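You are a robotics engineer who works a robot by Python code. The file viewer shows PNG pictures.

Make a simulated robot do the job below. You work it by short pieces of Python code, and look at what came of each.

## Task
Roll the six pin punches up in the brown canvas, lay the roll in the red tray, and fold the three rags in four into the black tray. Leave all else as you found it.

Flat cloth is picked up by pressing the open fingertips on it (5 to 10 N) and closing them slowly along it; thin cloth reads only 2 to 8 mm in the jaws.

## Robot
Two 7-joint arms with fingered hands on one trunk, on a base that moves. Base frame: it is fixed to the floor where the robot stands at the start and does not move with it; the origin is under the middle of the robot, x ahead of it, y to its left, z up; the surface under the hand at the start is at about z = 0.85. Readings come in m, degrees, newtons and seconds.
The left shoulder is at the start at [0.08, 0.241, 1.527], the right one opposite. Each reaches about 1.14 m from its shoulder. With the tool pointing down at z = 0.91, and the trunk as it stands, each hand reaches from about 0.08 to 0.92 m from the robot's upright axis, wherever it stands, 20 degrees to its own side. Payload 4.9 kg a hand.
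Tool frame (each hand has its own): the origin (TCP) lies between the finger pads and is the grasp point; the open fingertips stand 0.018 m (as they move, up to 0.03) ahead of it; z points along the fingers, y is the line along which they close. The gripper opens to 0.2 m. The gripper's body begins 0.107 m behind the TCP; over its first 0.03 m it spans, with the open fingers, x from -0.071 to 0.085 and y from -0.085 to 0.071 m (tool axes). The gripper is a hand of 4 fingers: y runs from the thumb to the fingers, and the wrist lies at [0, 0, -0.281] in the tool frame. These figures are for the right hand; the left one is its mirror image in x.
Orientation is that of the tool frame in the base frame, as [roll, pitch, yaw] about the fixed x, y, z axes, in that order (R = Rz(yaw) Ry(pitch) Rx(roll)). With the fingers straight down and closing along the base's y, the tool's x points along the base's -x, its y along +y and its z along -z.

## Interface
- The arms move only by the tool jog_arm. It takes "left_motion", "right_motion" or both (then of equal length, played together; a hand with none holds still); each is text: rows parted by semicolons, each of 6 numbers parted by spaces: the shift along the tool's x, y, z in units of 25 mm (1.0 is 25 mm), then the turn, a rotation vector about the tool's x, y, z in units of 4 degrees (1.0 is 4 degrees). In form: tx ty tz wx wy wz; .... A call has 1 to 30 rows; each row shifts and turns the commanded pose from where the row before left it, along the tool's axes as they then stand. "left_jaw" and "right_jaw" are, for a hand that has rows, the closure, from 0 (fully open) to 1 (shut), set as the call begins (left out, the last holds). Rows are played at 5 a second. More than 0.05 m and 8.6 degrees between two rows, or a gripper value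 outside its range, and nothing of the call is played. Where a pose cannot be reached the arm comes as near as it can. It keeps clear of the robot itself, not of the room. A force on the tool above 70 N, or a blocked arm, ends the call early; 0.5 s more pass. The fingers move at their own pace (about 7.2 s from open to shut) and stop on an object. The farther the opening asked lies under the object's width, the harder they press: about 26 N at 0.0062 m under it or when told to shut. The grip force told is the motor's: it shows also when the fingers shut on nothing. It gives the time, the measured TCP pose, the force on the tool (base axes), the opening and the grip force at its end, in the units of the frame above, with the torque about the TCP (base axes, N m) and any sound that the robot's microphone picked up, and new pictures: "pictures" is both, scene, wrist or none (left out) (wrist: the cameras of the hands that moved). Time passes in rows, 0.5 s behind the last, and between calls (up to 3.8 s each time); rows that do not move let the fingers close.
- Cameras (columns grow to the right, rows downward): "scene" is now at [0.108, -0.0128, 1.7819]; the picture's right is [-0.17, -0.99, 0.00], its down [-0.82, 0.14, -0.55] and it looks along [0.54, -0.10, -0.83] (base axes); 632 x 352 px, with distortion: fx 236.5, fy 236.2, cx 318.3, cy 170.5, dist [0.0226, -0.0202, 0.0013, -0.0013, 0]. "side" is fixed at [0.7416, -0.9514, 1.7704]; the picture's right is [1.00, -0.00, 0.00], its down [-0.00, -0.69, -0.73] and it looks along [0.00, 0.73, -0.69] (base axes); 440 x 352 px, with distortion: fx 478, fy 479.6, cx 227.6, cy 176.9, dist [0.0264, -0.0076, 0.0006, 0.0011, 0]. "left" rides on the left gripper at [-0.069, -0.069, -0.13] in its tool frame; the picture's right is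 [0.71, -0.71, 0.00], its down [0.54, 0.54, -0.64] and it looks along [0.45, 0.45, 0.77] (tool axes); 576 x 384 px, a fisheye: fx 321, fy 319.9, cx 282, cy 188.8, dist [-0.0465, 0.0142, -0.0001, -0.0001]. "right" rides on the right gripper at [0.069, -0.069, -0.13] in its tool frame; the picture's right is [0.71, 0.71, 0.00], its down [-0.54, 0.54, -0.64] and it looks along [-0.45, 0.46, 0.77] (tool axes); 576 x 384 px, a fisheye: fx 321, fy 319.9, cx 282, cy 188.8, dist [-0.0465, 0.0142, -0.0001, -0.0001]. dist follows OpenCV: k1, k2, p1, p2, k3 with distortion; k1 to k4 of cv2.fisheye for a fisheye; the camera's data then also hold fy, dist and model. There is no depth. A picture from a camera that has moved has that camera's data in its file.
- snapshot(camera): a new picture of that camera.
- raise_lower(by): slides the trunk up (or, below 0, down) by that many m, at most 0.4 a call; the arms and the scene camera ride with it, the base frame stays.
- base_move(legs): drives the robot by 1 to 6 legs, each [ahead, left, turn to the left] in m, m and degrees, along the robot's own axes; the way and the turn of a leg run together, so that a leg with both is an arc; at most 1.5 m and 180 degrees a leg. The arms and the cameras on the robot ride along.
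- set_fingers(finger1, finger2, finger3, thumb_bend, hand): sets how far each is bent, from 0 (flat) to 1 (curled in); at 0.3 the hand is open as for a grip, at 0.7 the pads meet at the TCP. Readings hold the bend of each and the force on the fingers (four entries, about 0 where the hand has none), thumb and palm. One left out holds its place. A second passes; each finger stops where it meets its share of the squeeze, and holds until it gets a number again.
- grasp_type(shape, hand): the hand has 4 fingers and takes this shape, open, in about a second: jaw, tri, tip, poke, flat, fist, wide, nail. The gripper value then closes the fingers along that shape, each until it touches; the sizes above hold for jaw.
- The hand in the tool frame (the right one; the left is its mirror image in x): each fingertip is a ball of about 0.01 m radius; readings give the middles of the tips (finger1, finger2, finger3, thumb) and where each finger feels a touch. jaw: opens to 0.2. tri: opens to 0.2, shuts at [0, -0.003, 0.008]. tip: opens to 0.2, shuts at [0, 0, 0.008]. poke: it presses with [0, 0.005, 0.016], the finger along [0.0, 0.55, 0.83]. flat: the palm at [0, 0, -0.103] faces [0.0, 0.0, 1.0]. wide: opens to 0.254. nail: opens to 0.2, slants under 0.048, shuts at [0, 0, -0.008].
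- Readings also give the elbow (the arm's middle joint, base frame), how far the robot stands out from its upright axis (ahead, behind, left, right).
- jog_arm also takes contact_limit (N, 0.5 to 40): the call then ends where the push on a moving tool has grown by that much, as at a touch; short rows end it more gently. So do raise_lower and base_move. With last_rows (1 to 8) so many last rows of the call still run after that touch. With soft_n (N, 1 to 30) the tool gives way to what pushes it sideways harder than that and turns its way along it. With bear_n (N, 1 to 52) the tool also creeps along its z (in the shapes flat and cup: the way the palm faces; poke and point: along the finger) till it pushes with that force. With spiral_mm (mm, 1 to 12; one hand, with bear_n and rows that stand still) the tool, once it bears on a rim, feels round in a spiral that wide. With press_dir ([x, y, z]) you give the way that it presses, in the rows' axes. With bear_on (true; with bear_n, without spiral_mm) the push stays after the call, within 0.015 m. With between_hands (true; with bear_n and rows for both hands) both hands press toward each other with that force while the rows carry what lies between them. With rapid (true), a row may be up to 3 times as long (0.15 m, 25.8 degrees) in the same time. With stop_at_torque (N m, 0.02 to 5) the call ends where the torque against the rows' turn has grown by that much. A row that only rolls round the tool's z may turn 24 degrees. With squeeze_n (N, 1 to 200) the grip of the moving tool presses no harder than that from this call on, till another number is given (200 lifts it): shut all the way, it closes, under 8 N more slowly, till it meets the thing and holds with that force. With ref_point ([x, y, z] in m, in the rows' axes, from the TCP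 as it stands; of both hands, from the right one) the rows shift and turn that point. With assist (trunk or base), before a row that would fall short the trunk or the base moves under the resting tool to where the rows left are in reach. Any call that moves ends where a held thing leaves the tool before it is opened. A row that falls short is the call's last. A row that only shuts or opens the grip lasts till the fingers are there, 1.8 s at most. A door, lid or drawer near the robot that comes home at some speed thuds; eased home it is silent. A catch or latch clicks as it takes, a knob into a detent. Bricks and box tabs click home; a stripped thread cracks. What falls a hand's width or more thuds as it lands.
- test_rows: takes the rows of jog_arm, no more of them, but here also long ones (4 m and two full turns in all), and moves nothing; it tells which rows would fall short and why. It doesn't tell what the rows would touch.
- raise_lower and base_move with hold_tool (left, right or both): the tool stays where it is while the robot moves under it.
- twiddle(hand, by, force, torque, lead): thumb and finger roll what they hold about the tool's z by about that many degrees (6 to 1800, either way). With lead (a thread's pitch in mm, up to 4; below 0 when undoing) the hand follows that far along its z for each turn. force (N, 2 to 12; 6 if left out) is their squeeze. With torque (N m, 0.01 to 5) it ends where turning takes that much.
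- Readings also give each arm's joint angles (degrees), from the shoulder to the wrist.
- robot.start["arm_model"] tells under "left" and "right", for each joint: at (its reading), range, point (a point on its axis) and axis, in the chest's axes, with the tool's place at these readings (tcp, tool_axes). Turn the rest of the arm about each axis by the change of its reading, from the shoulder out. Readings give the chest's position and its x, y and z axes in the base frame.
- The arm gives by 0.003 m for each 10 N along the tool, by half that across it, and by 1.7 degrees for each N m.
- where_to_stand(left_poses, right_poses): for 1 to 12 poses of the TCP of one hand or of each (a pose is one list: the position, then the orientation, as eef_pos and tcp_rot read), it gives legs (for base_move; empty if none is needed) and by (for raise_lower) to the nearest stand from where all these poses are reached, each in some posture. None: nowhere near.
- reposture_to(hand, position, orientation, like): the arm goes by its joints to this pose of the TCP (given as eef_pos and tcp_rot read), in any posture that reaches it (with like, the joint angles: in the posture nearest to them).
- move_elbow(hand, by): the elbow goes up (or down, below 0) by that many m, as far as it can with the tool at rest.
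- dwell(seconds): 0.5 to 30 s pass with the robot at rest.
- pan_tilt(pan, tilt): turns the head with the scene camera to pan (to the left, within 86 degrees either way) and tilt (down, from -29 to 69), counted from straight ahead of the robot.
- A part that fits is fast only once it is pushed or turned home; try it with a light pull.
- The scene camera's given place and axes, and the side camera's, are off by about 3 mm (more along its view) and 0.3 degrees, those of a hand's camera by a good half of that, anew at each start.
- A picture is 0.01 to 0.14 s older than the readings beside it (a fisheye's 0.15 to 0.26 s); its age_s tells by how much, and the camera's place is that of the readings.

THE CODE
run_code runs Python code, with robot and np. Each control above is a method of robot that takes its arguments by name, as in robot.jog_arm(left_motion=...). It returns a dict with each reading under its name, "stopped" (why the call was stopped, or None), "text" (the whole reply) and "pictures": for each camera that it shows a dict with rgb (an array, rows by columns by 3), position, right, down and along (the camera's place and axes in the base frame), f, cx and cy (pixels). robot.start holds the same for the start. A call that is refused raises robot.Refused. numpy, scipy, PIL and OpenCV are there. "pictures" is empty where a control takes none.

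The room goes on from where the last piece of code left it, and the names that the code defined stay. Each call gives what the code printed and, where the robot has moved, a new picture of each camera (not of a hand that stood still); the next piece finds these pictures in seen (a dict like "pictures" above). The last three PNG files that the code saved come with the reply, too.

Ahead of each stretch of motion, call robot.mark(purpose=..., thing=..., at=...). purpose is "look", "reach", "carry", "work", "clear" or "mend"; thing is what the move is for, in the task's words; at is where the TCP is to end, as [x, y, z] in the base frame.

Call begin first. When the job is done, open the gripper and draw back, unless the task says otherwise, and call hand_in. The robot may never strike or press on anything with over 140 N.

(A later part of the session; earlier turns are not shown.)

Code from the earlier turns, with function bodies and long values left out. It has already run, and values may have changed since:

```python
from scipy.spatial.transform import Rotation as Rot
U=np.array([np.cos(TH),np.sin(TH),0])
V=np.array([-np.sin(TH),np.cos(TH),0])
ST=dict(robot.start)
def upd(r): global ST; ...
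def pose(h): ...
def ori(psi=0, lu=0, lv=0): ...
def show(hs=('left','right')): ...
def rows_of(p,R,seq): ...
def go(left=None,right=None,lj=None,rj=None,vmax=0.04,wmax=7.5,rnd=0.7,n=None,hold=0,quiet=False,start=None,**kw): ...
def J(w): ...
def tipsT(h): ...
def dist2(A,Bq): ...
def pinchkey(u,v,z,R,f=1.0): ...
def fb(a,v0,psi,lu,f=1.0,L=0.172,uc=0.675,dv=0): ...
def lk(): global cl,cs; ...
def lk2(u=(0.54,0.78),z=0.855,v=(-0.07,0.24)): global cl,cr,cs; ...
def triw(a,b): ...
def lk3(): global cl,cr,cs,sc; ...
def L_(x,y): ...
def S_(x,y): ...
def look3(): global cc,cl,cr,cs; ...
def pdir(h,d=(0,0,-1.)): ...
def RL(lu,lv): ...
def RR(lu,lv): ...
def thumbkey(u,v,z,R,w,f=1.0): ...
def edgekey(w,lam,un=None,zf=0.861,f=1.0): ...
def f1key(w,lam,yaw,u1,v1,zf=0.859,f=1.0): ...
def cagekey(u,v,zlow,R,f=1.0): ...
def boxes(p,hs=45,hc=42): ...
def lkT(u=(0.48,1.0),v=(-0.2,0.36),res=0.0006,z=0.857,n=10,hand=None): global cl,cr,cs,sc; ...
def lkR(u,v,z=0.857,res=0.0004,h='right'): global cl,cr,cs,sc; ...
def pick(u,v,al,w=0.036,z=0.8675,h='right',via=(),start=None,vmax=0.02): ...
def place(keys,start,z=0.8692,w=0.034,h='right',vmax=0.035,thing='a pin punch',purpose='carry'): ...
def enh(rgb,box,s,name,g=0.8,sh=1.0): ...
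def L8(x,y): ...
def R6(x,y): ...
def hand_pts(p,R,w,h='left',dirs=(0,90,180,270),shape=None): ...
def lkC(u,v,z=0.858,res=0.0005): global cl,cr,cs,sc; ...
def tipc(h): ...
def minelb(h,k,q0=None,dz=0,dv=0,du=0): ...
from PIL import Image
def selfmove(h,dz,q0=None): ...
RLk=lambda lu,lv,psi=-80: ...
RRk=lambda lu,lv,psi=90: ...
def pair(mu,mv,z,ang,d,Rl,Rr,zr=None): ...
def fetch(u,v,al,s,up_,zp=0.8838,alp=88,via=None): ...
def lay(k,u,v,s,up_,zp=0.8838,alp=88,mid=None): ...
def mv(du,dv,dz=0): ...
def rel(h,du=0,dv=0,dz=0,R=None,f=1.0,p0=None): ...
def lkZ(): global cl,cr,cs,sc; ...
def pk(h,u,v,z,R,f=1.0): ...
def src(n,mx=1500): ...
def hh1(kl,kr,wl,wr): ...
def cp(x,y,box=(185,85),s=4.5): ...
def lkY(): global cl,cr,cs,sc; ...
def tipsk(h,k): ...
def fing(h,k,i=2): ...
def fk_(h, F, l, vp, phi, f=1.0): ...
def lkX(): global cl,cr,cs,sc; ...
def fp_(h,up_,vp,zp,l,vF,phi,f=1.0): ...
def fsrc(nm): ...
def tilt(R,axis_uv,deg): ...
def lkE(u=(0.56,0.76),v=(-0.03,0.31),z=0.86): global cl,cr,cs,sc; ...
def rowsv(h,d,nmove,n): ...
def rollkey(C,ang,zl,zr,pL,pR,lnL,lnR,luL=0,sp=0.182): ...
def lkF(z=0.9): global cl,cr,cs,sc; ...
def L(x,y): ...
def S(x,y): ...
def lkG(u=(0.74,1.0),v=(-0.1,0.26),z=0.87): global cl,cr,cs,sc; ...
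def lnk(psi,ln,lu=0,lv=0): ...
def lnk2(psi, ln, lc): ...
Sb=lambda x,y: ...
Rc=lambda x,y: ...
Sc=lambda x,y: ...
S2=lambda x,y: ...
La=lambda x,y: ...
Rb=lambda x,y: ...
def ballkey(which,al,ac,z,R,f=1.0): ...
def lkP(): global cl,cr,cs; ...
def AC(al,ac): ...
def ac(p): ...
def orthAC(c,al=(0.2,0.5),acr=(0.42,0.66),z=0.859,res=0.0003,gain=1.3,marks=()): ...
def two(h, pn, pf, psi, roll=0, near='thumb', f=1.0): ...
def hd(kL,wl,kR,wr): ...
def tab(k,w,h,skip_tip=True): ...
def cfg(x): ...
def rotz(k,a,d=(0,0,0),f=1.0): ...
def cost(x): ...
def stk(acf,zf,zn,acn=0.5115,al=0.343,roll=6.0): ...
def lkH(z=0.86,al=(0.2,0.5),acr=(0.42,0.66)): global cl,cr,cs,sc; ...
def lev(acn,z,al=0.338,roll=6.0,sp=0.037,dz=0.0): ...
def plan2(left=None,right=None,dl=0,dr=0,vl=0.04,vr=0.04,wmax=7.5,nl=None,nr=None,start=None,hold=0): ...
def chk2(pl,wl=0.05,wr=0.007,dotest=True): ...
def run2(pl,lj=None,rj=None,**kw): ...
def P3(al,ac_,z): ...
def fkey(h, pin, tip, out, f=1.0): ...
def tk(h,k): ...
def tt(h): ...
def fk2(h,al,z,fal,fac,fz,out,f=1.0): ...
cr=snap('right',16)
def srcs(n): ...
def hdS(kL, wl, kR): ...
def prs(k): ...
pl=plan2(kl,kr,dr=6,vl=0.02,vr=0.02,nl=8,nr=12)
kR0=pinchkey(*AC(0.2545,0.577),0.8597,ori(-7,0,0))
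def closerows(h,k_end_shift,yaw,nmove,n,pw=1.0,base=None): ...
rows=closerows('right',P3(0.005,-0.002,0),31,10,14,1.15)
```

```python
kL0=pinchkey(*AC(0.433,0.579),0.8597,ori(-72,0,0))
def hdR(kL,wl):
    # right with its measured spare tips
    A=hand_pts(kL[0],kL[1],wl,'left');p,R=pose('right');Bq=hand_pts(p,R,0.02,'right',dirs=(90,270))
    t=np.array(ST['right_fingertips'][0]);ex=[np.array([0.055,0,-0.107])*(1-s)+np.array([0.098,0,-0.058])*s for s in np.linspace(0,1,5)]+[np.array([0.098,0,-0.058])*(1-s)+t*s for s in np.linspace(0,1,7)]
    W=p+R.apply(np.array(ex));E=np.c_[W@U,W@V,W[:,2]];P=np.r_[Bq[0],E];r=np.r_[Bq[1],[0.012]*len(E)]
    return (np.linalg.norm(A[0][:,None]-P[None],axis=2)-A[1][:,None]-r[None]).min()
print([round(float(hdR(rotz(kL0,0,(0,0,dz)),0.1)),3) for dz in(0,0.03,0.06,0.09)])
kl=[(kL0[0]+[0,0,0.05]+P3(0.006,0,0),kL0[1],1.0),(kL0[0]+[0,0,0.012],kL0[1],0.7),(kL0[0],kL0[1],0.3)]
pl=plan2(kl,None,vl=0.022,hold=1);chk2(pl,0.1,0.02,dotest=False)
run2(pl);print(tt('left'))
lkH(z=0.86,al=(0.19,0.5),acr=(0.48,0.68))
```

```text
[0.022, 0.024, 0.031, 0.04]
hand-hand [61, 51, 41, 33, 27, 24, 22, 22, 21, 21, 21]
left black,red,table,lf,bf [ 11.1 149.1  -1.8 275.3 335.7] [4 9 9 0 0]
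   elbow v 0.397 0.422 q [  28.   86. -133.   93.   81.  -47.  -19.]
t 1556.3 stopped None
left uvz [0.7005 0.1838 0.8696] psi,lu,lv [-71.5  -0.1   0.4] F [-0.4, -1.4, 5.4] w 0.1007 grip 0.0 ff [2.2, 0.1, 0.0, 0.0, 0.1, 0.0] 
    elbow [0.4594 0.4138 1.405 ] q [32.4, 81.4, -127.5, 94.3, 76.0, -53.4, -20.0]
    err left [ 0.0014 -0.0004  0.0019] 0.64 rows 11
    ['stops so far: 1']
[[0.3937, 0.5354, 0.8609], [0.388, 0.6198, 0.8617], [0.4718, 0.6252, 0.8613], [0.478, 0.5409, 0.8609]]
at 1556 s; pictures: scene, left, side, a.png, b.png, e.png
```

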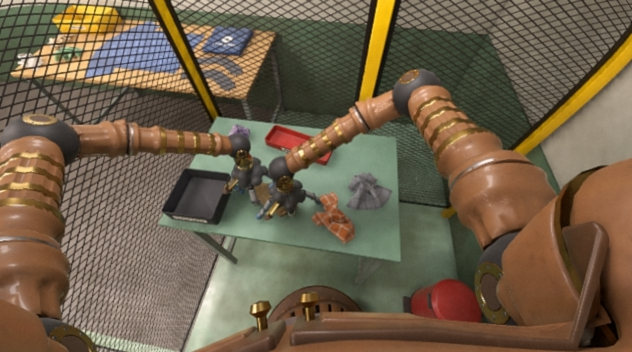

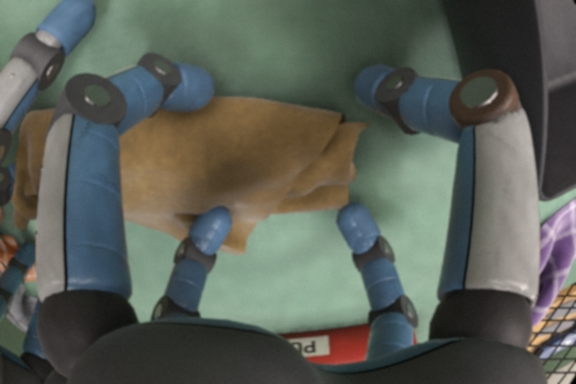

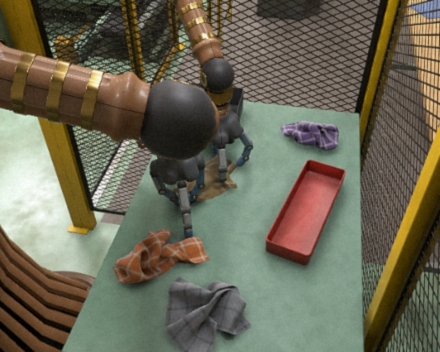

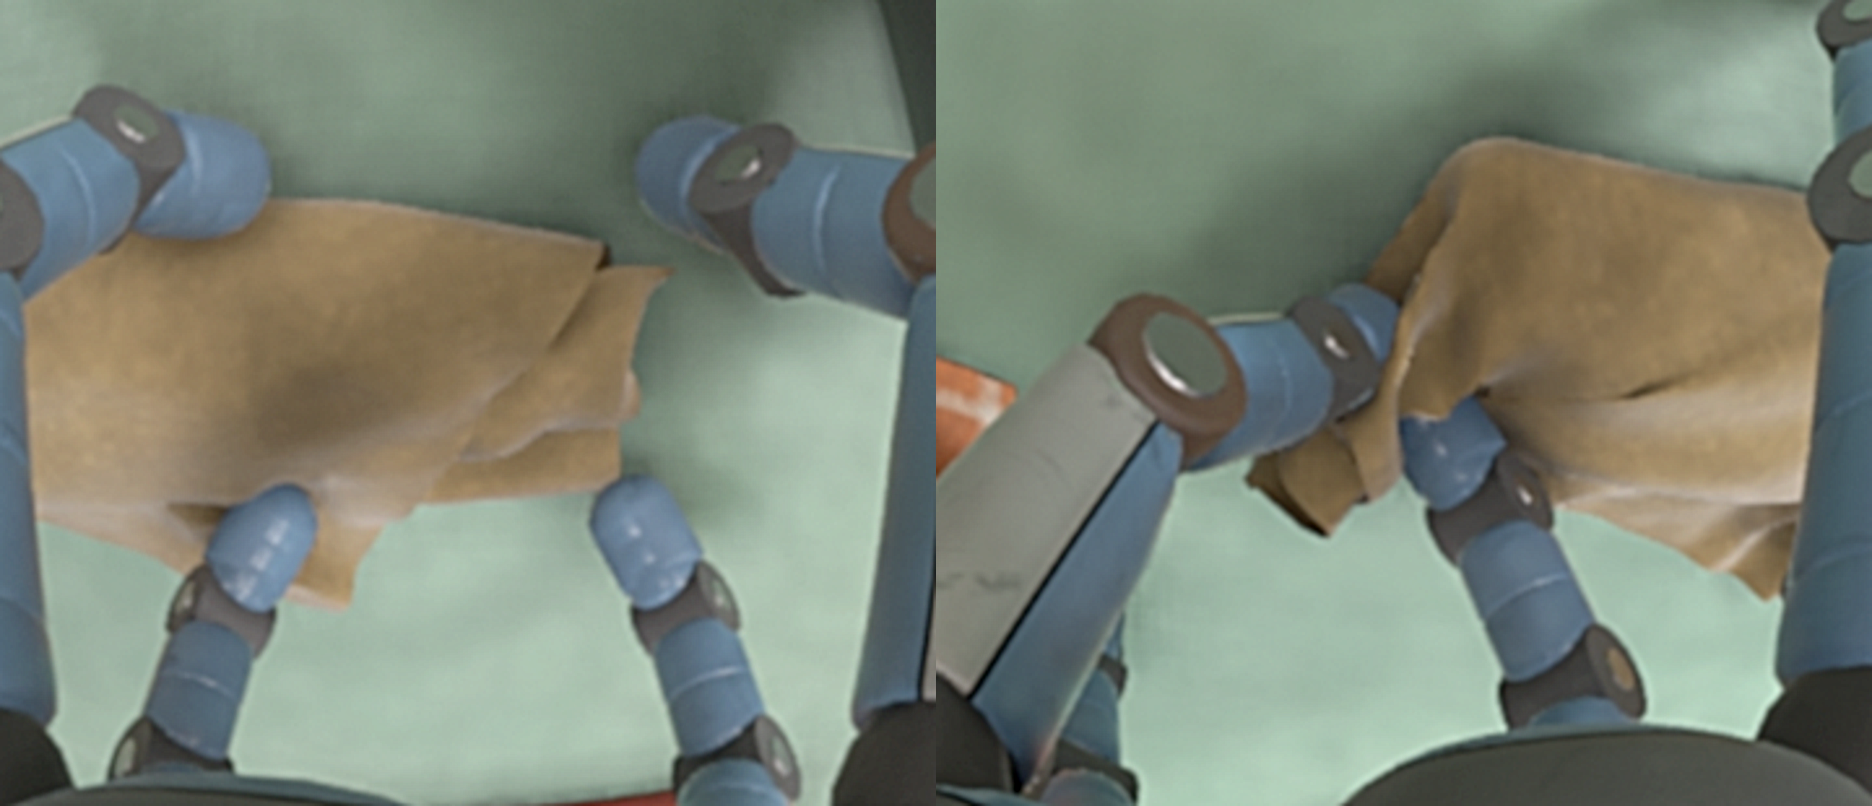

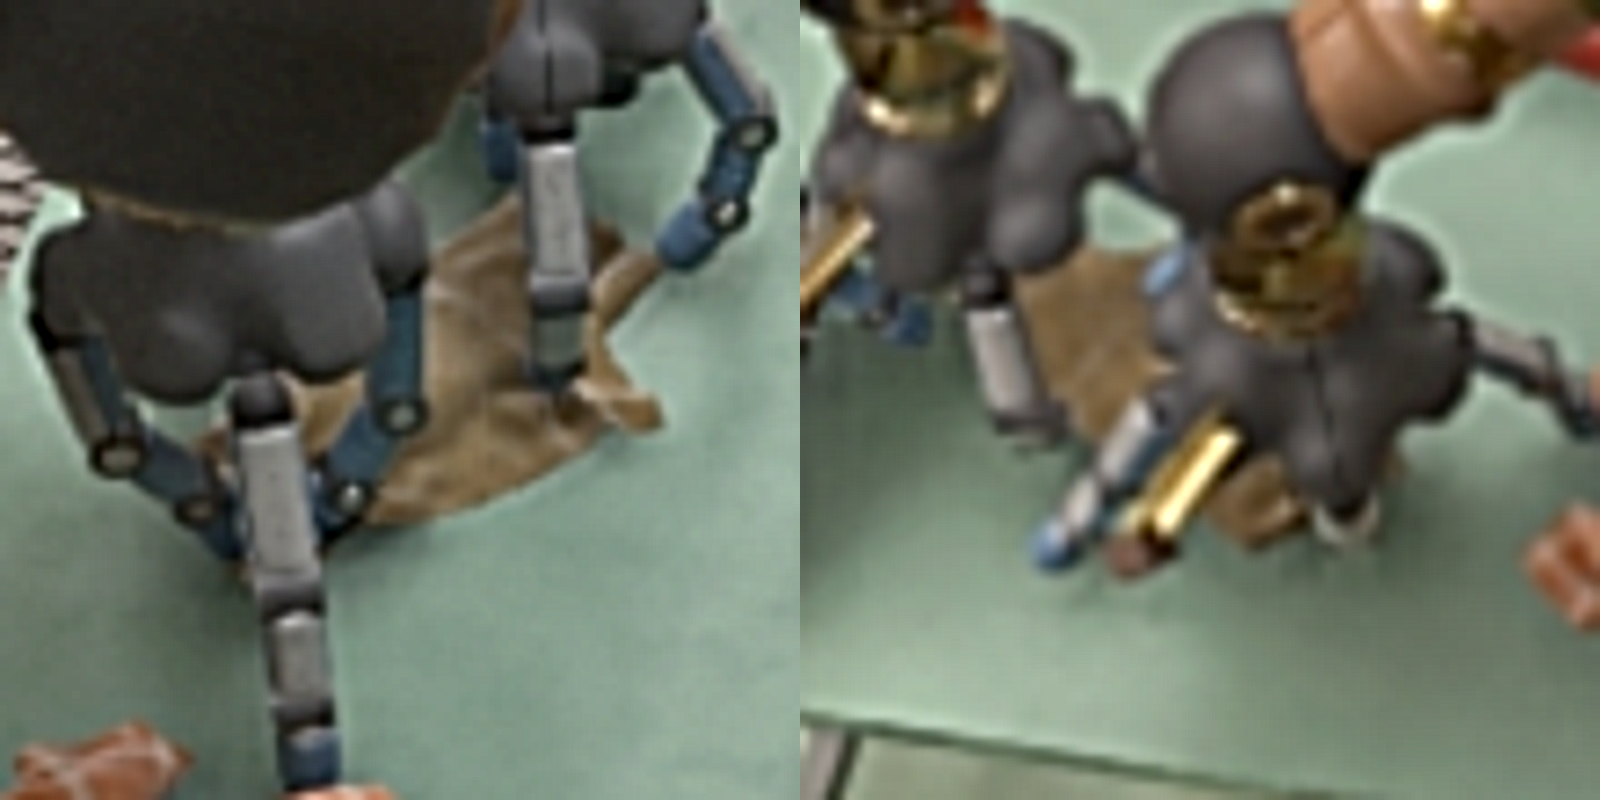

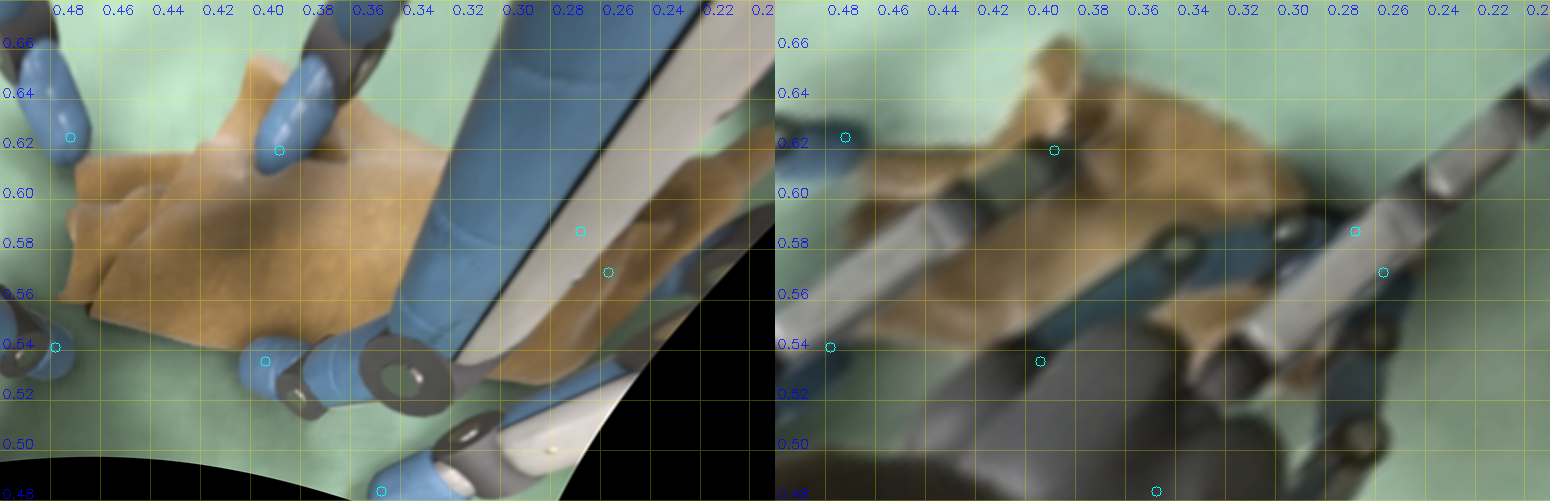

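```python
rows=closerows('left',P3(-0.012,-0.0005,0),0,15,21)
r=upd(robot.jog_arm(left_motion=rows,left_jaw=1.0,bear_n=7));show()
print(tt('left'),ST['left_fingertips'],ST['left_touch'],r['text'][-300:])
lkH(z=0.86,al=(0.19,0.5),acr=(0.48,0.68))
```

```text
t 1564.3 stopped None
left uvz [0.6978 0.1768 0.8703] psi,lu,lv [-71.6  -0.6   0. ] F [5.4, 5.3, 7.2] w 0.0086 grip 26.3 ff [9.3, 13.6, 0.0, 0.0, 0.0, 0.0] 
    elbow [0.4606 0.413  1.404 ] q [32.1, 81.3, -127.5, 95.4, 74.3, -53.9, -18.0]
right uvz [0.6291 0.024  0.8703] psi,lu,lv [24.   0.3  0. ] F [-3.7, -2.6, 7.7] w 0.0007 grip 26.2 ff [0.0, 0.7, 0.1, 0.0, 0.0, 0.0] 
    elbow [ 0.7356 -0.3064  1.383 ] q [15.3, 78.5, -126.2, 102.0, 68.3, -58.2, 90.8]
[[0.4199, 0.5524, 0.8691], [0.4091, 0.6057, 0.8688], [0.4003, 0.5701, 0.8775], [0.4183, 0.5869, 0.8676]] [[-0.0251, -0.0139, 0.0009], [0.0084, 0.0289, 0.0017], [-0.0243, 0.0125, -0.0074], [0.0001, 0.0096, 0.0027]] [[-0.0213, -0.0087, 0.0123], [0.0033, 0.0248, 0.0133], None, None] trunk travel left (down, up): [-0.513, 0.327]
robot x, y, heading: [0.122, -0.1845, 7.9]
stands out: [0.69, 0.3, 0.54, 0.4]
chest position: [0.1291, -0.1793, 1.496]
chest axes: [[0.9909, 0.1348, -0.0043], [-0.1348, 0.9909, -0.0009], [0.0041, 0.0015, 1.0]]
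head pan, tilt: [-9.9, 56.3]
stops so far: 1
at 1567 s; pictures: scene, left, side, a.png, b.png, e.png
```

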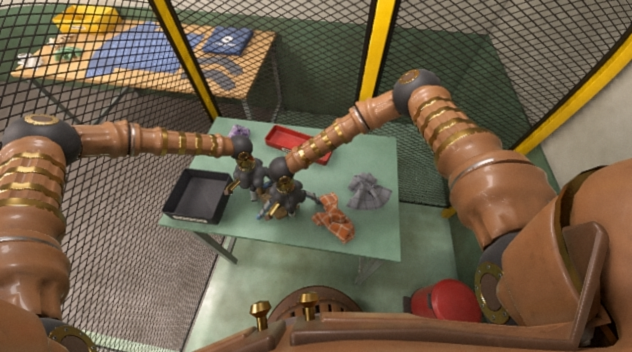

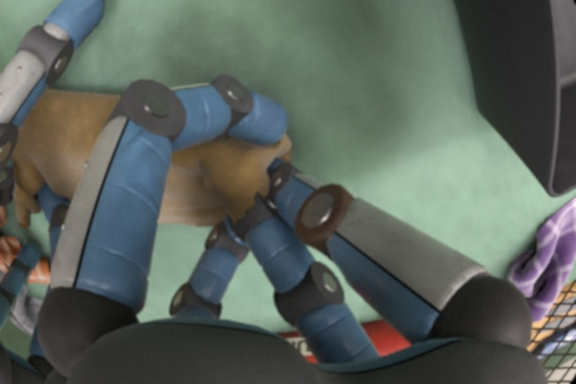

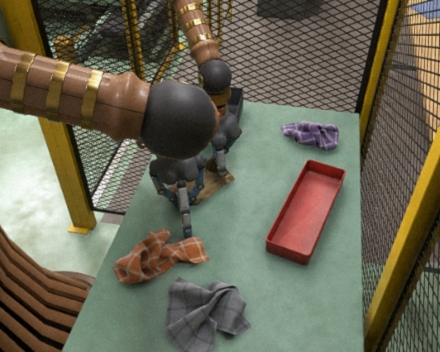

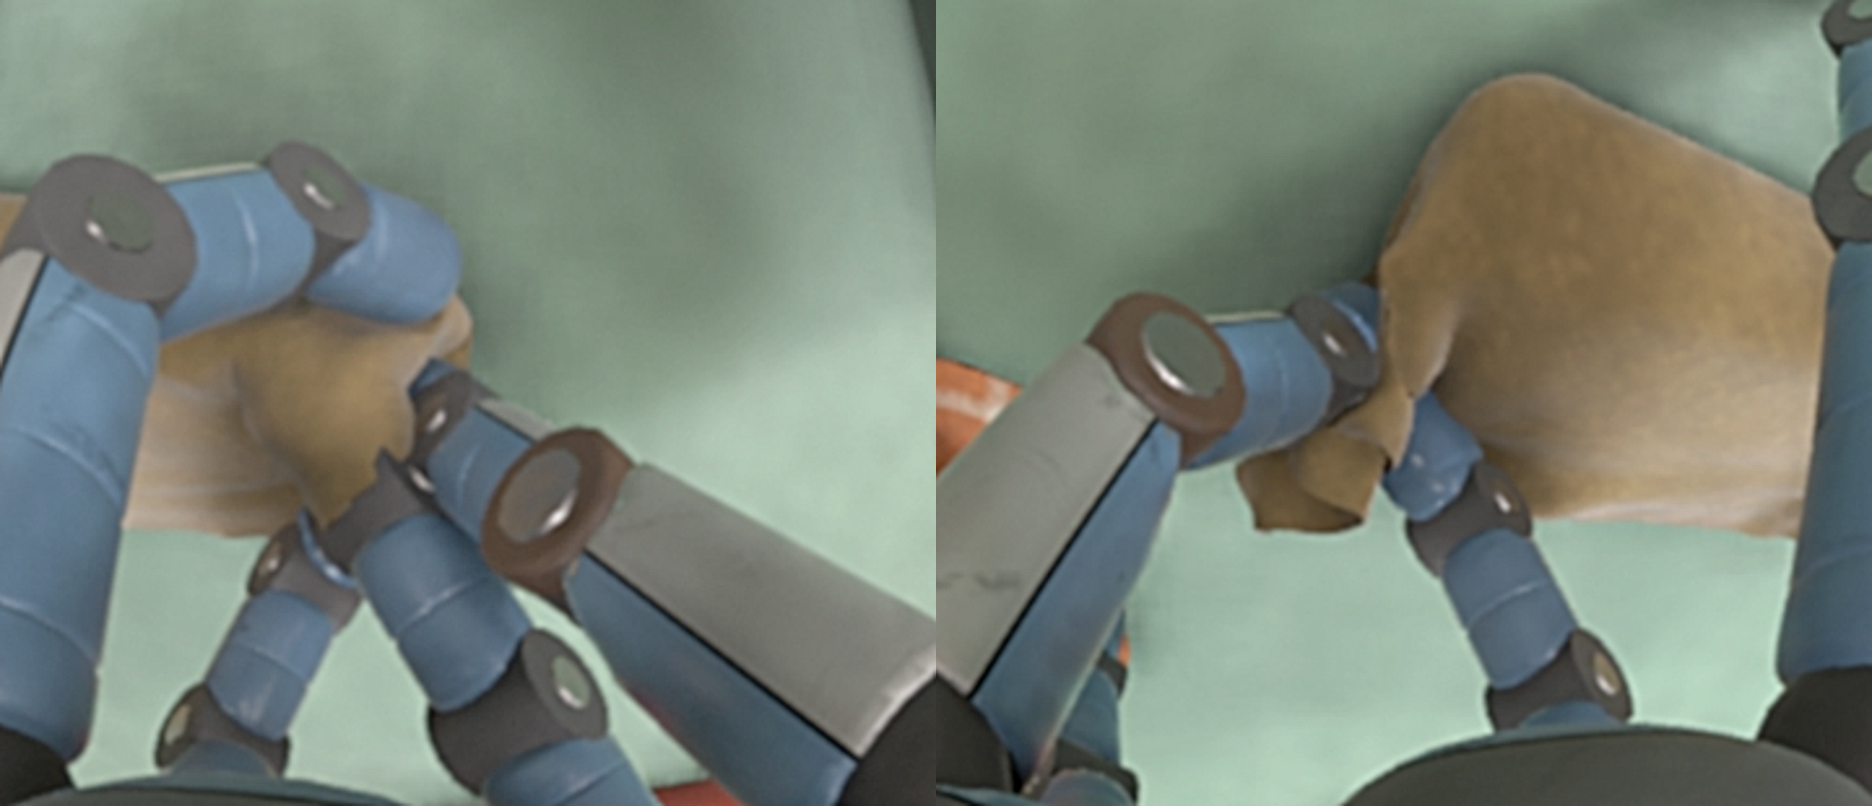

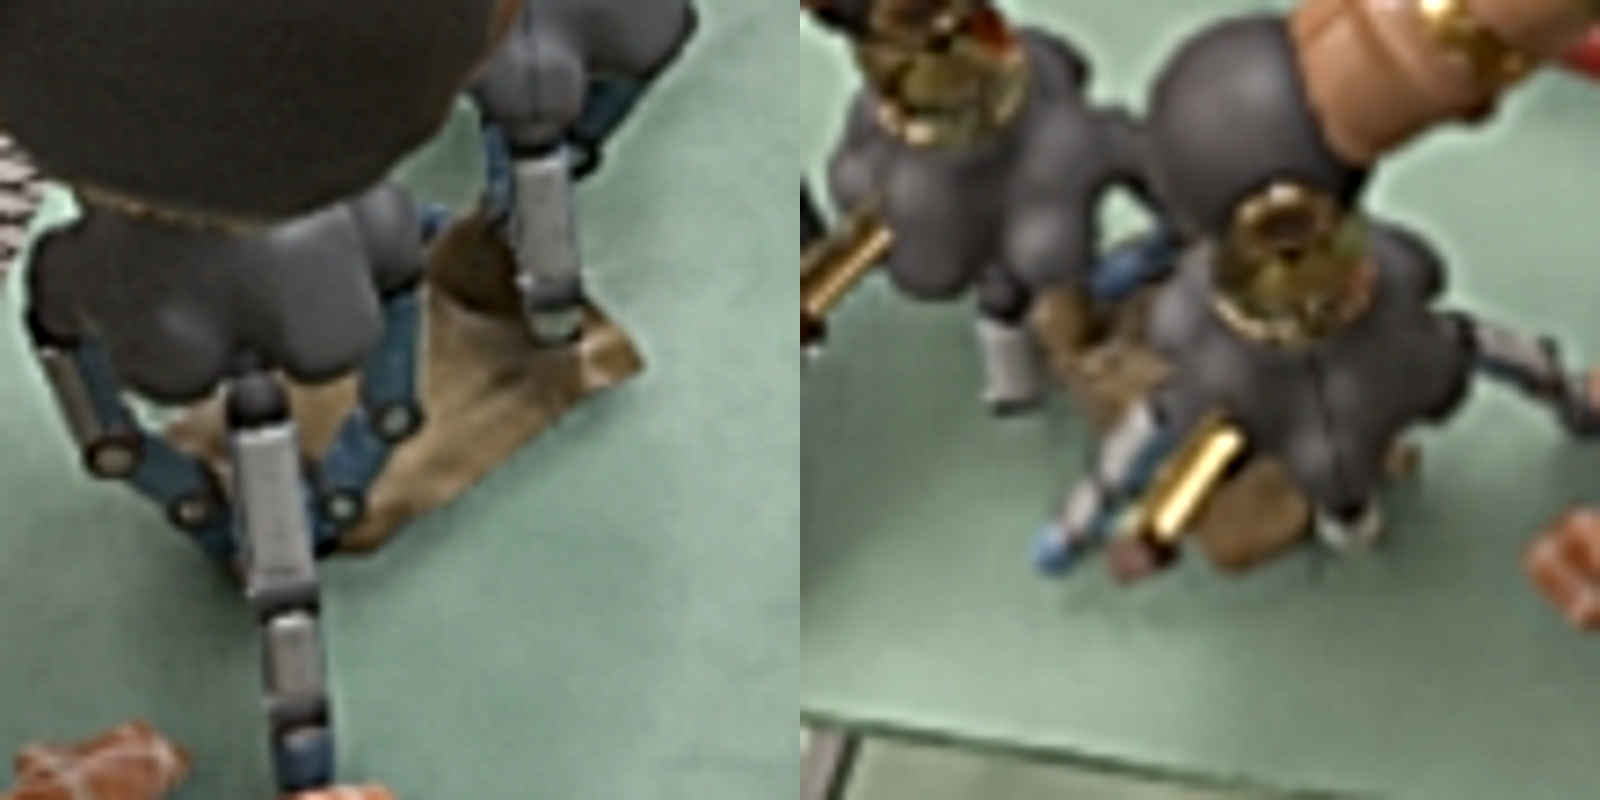

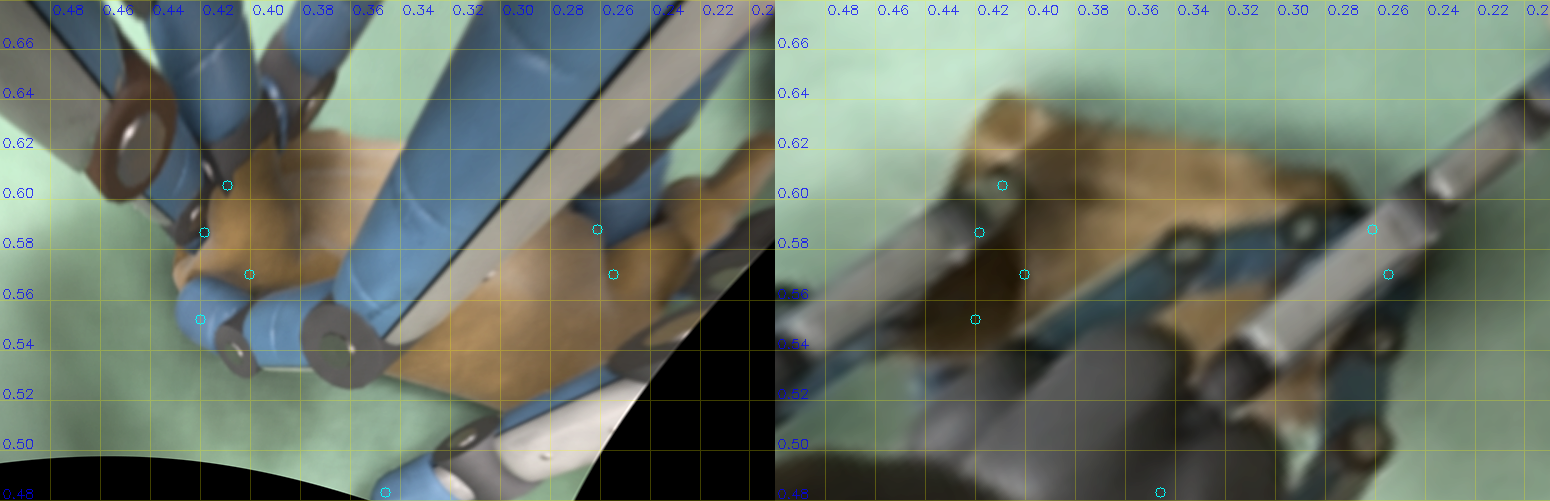

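```python
pL=pose('left');pR=pose('right')
robot.mark(purpose='carry',thing='canvas roll',at=list(map(float,pL[0]+[0,0,0.017])))
go(left=[(pL[0]+P3(0.002,0,0.017),pL[1],1.0)],right=[(pR[0]+[0,0,0.003],pR[1],1.0)],n=10,hold=4)
print(tt('left'),ST['left_fingertips'],ST['left_touch'],tt('right'))
lkH(z=0.865,al=(0.19,0.5),acr=(0.48,0.68))
```

```text
t 1570.5 stopped None
left uvz [0.6962 0.1754 0.8838] psi,lu,lv [-71.9  -0.3   0.1] F [0.7, -1.4, -1.5] w 0.0089 grip 11.8 ff [1.3, 0.1, 0.0, 0.0, 0.1, 0.0] 
    elbow [0.4589 0.4168 1.412 ] q [32.6, 82.4, -126.7, 97.0, 75.2, -54.9, -18.3]
right uvz [0.6303 0.024  0.871 ] psi,lu,lv [24.   0.4 -0.1] F [-0.4, 0.1, 1.0] w 0.0007 grip 26.2 ff [0.0, 0.0, 0.0, 0.0, 0.0, 0.1] 
    elbow [ 0.7358 -0.3074  1.383 ] q [15.4, 78.5, -126.1, 102.1, 68.3, -58.3, 90.7]
    err left [-0.0024 -0.0033 -0.0035] 0.5 rows 14
    err right [ 0.0012  0.     -0.0023] 0.1 rows 14
    ["left joints allow a turn about the tool's z of: [150.0, -240.0]", "right joints allow a turn about the tool's z of: [130.0, -270.0]", 'stops so far: 1']
[[0.406, 0.5532, 0.879], [0.403, 0.5967, 0.8815], [0.4041, 0.5683, 0.8889], [0.4211, 0.5816, 0.8761]] [[-0.0316, -0.0035, 0.0047], [-0.0002, 0.0269, 0.0024], [-0.0212, 0.0077, -0.0051], [-0.0001, 0.0032, 0.0077]] [[-0.0288, 0.0028, 0.016], None, None, None] [[0.3461, 0.4842, 0.8694], [0.2635, 0.5887, 0.8635], [0.1791, 0.6586, 0.8651], [0.255, 0.5714, 0.8632]]
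at 1570 s; pictures: scene, left, side, a.png, b.png, e.png
```

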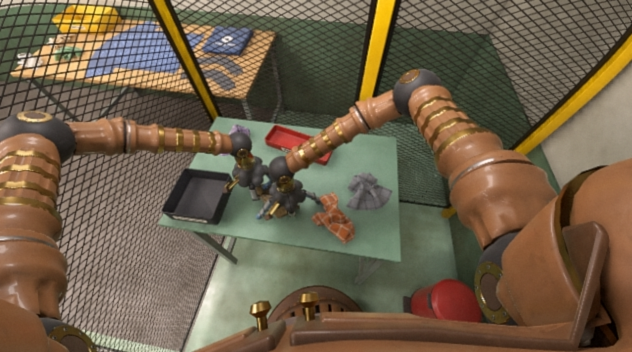

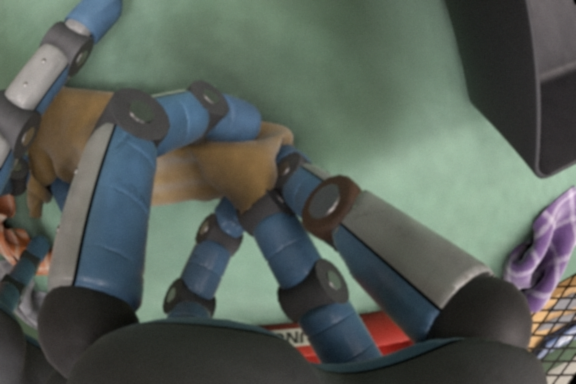

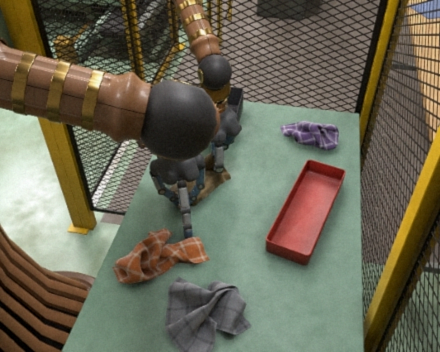

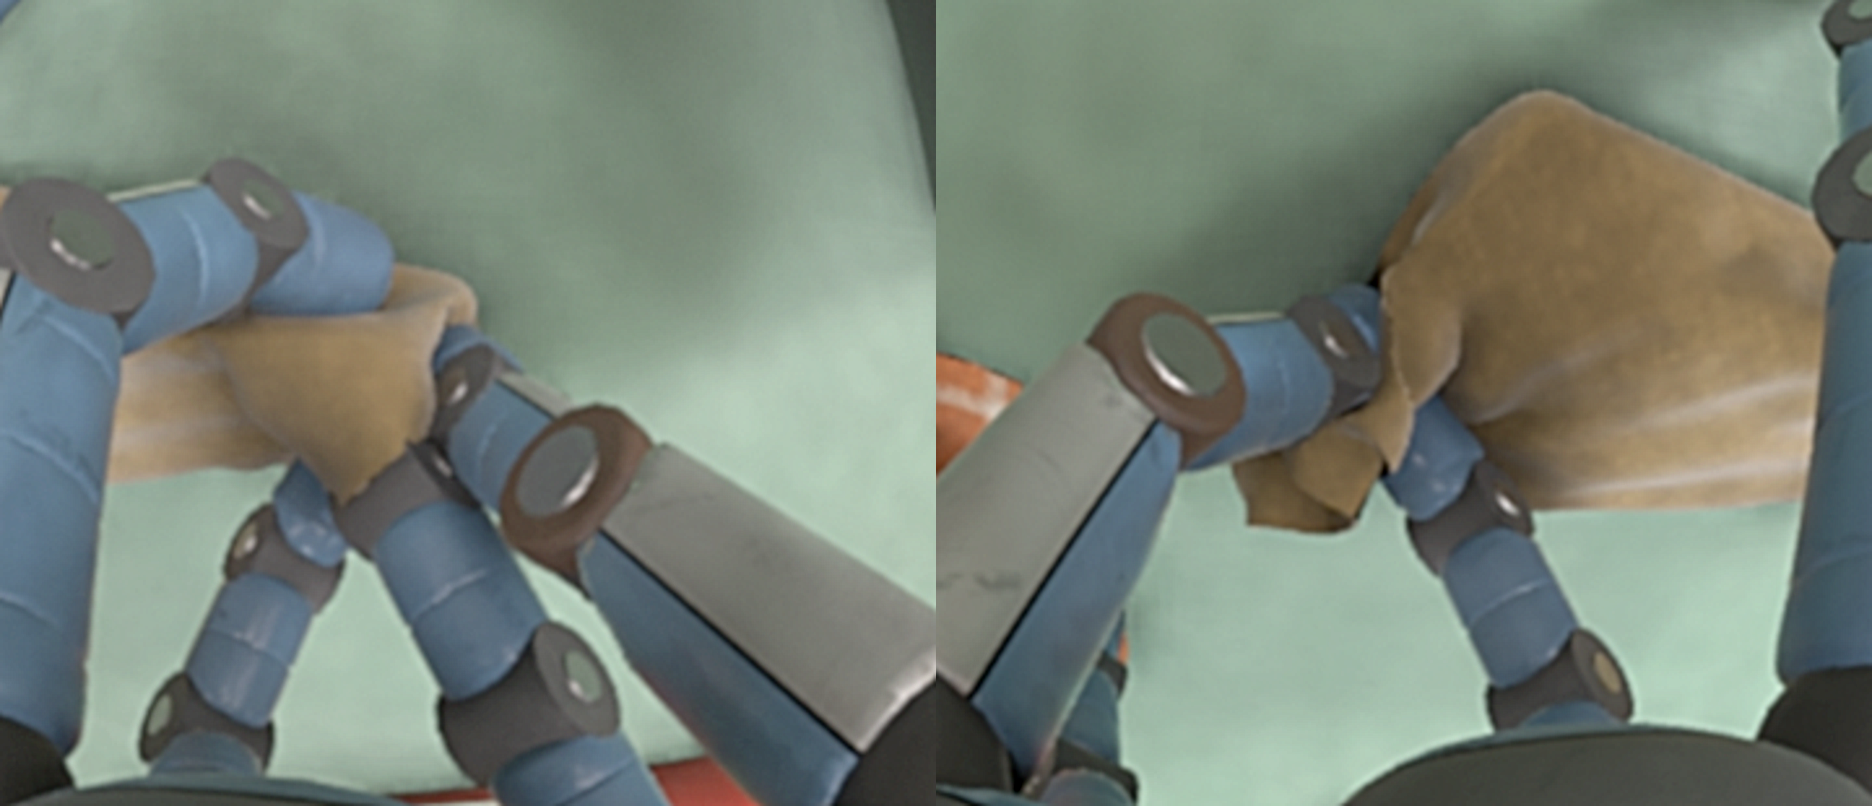

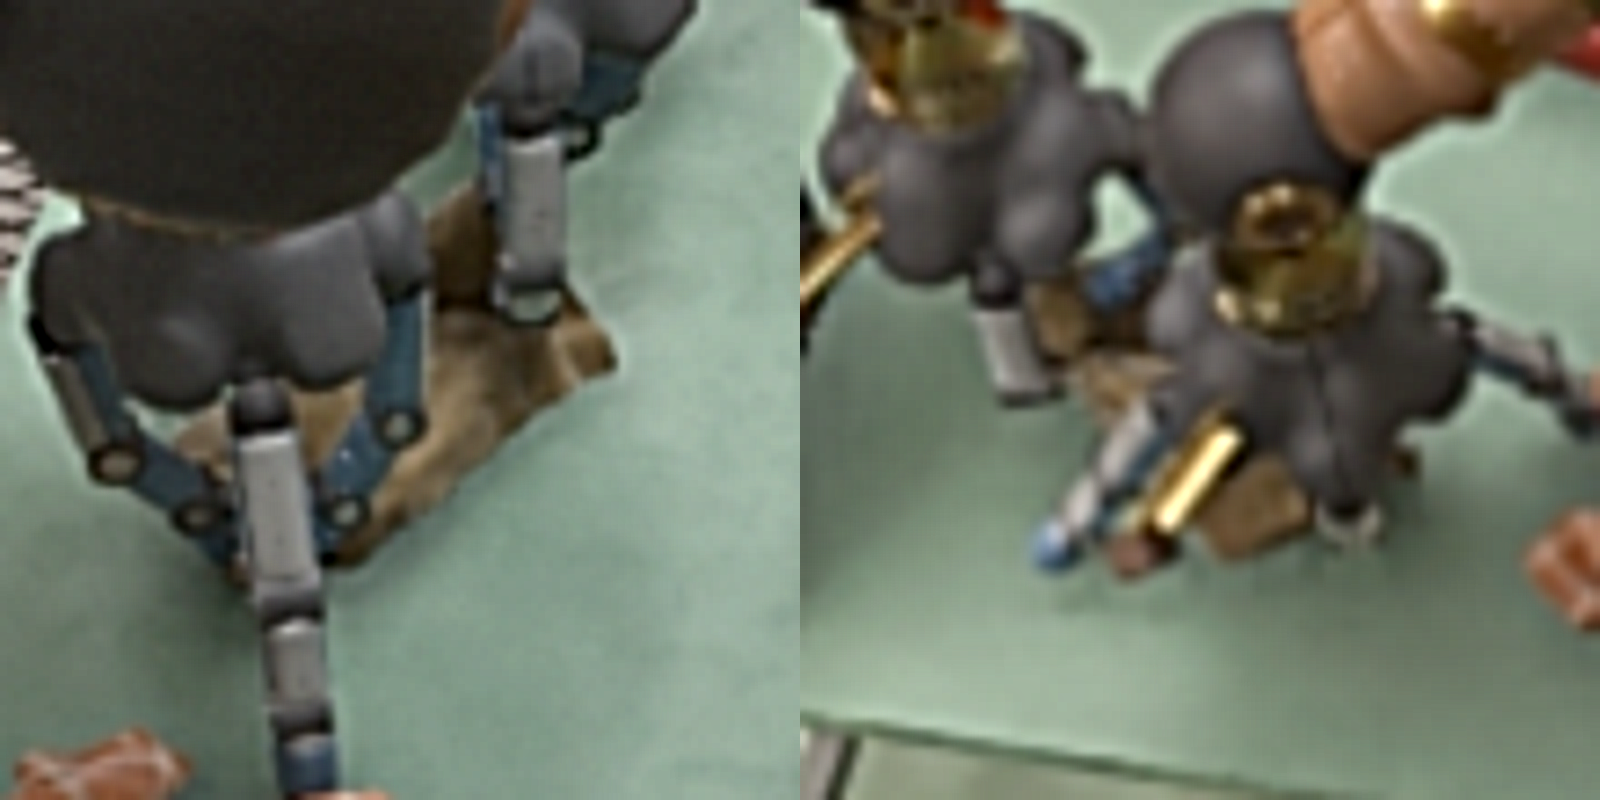

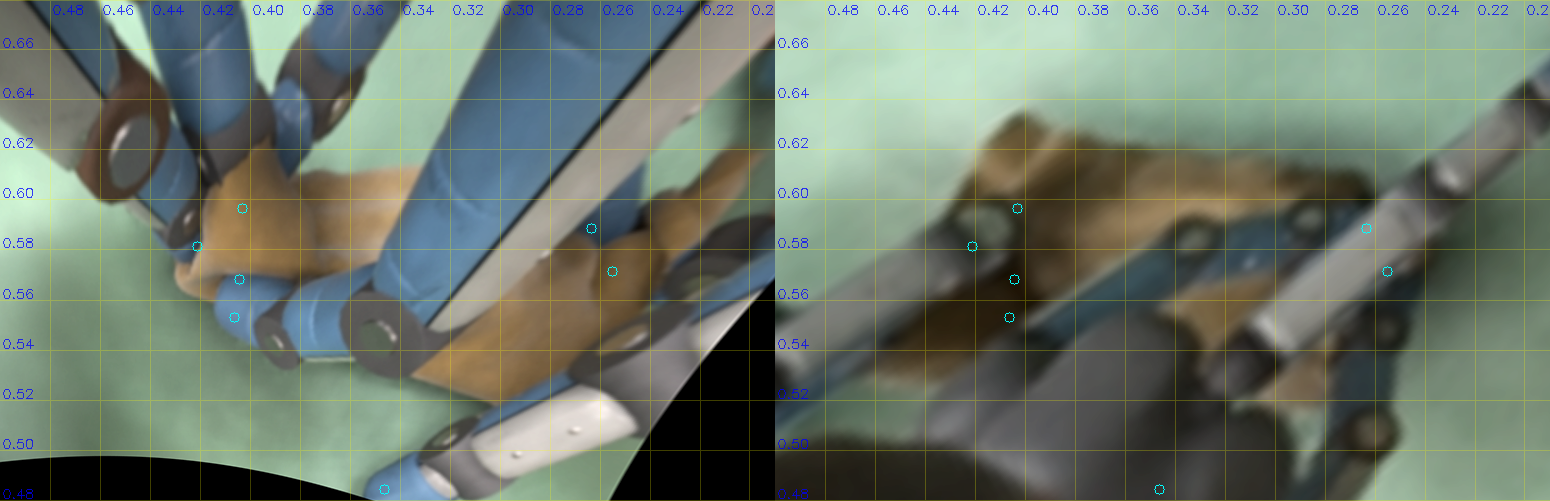

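```python
pL=pose('left');pR=pose('right')
go(left=[(pL[0]+P3(0.002,-0.002,0.026),pL[1],1.0)],right=[(pR[0]+P3(0.001,-0.012,0.038),pR[1],1.0)],n=12,hold=4)
print(tt('left'),ST['left_fingertips'],ST['left_touch'],tt('right'),ST['right_fingertips'],ST['left_mean force'],ST['right_mean force'])
lkH(z=0.87,al=(0.19,0.5),acr=(0.48,0.68))
```

```text
t 1574.1 stopped None
left uvz [0.6959 0.1776 0.9092] psi,lu,lv [-71.9  -0.3   0.1] F [-0.6, -2.5, -3.5] w 0.0066 grip 26.0 ff [0.1, 0.0, 0.1, 0.1, 0.0, 0.0] 
    elbow [0.4545 0.4241 1.429 ] q [33.8, 84.4, -125.3, 99.7, 76.1, -56.3, -17.9]
right uvz [0.6196 0.0295 0.9084] psi,lu,lv [24.   0.4 -0. ] F [0.7, 0.6, -5.1] w 0.0007 grip 25.8 ff [0.0, 0.0, 0.1, 0.1, 0.0, 0.1] 
    elbow [ 0.7407 -0.3065  1.405 ] q [15.4, 81.3, -123.9, 106.3, 69.9, -60.7, 92.9]
    err left [ 0.0008 -0.0004 -0.0006] 0.0 rows 16
    err right [ 0.0001  0.0001 -0.0006] 0.1 rows 16
    ["left joints allow a turn about the tool's z of: [150.0, -240.0]", "right joints allow a turn about the tool's z of: [130.0, -270.0]", 'stops so far: 1']
[[0.4158, 0.5577, 0.9074], [0.407, 0.5937, 0.9081], [0.4021, 0.5658, 0.9163], [0.4207, 0.5825, 0.9048]] [[-0.0222, -0.0059, 0.0017], [-0.0003, 0.024, 0.0012], [-0.0248, 0.0098, -0.0072], [-0.0001, 0.0064, 0.0044]] [[-0.0288, 0.0028, 0.016], None, None, None] [[0.3472, 0.4722, 0.9068], [0.2646, 0.5768, 0.9009], [0.1802, 0.6466, 0.9025], [0.2561, 0.5595, 0.9006]] [[0.1263, -0.0002, 0.002], [-0.0063, 0.0129, 0.0074], [-0.1151, 0.0007, 0.0055], [0.0003, -0.0052, 0.0078]] [-0.51, -2.72, -3.37] [0.57, 0.5, -5.07]
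at 1574 s; pictures: scene, right, left, side, a.png, b.png, e.png
```

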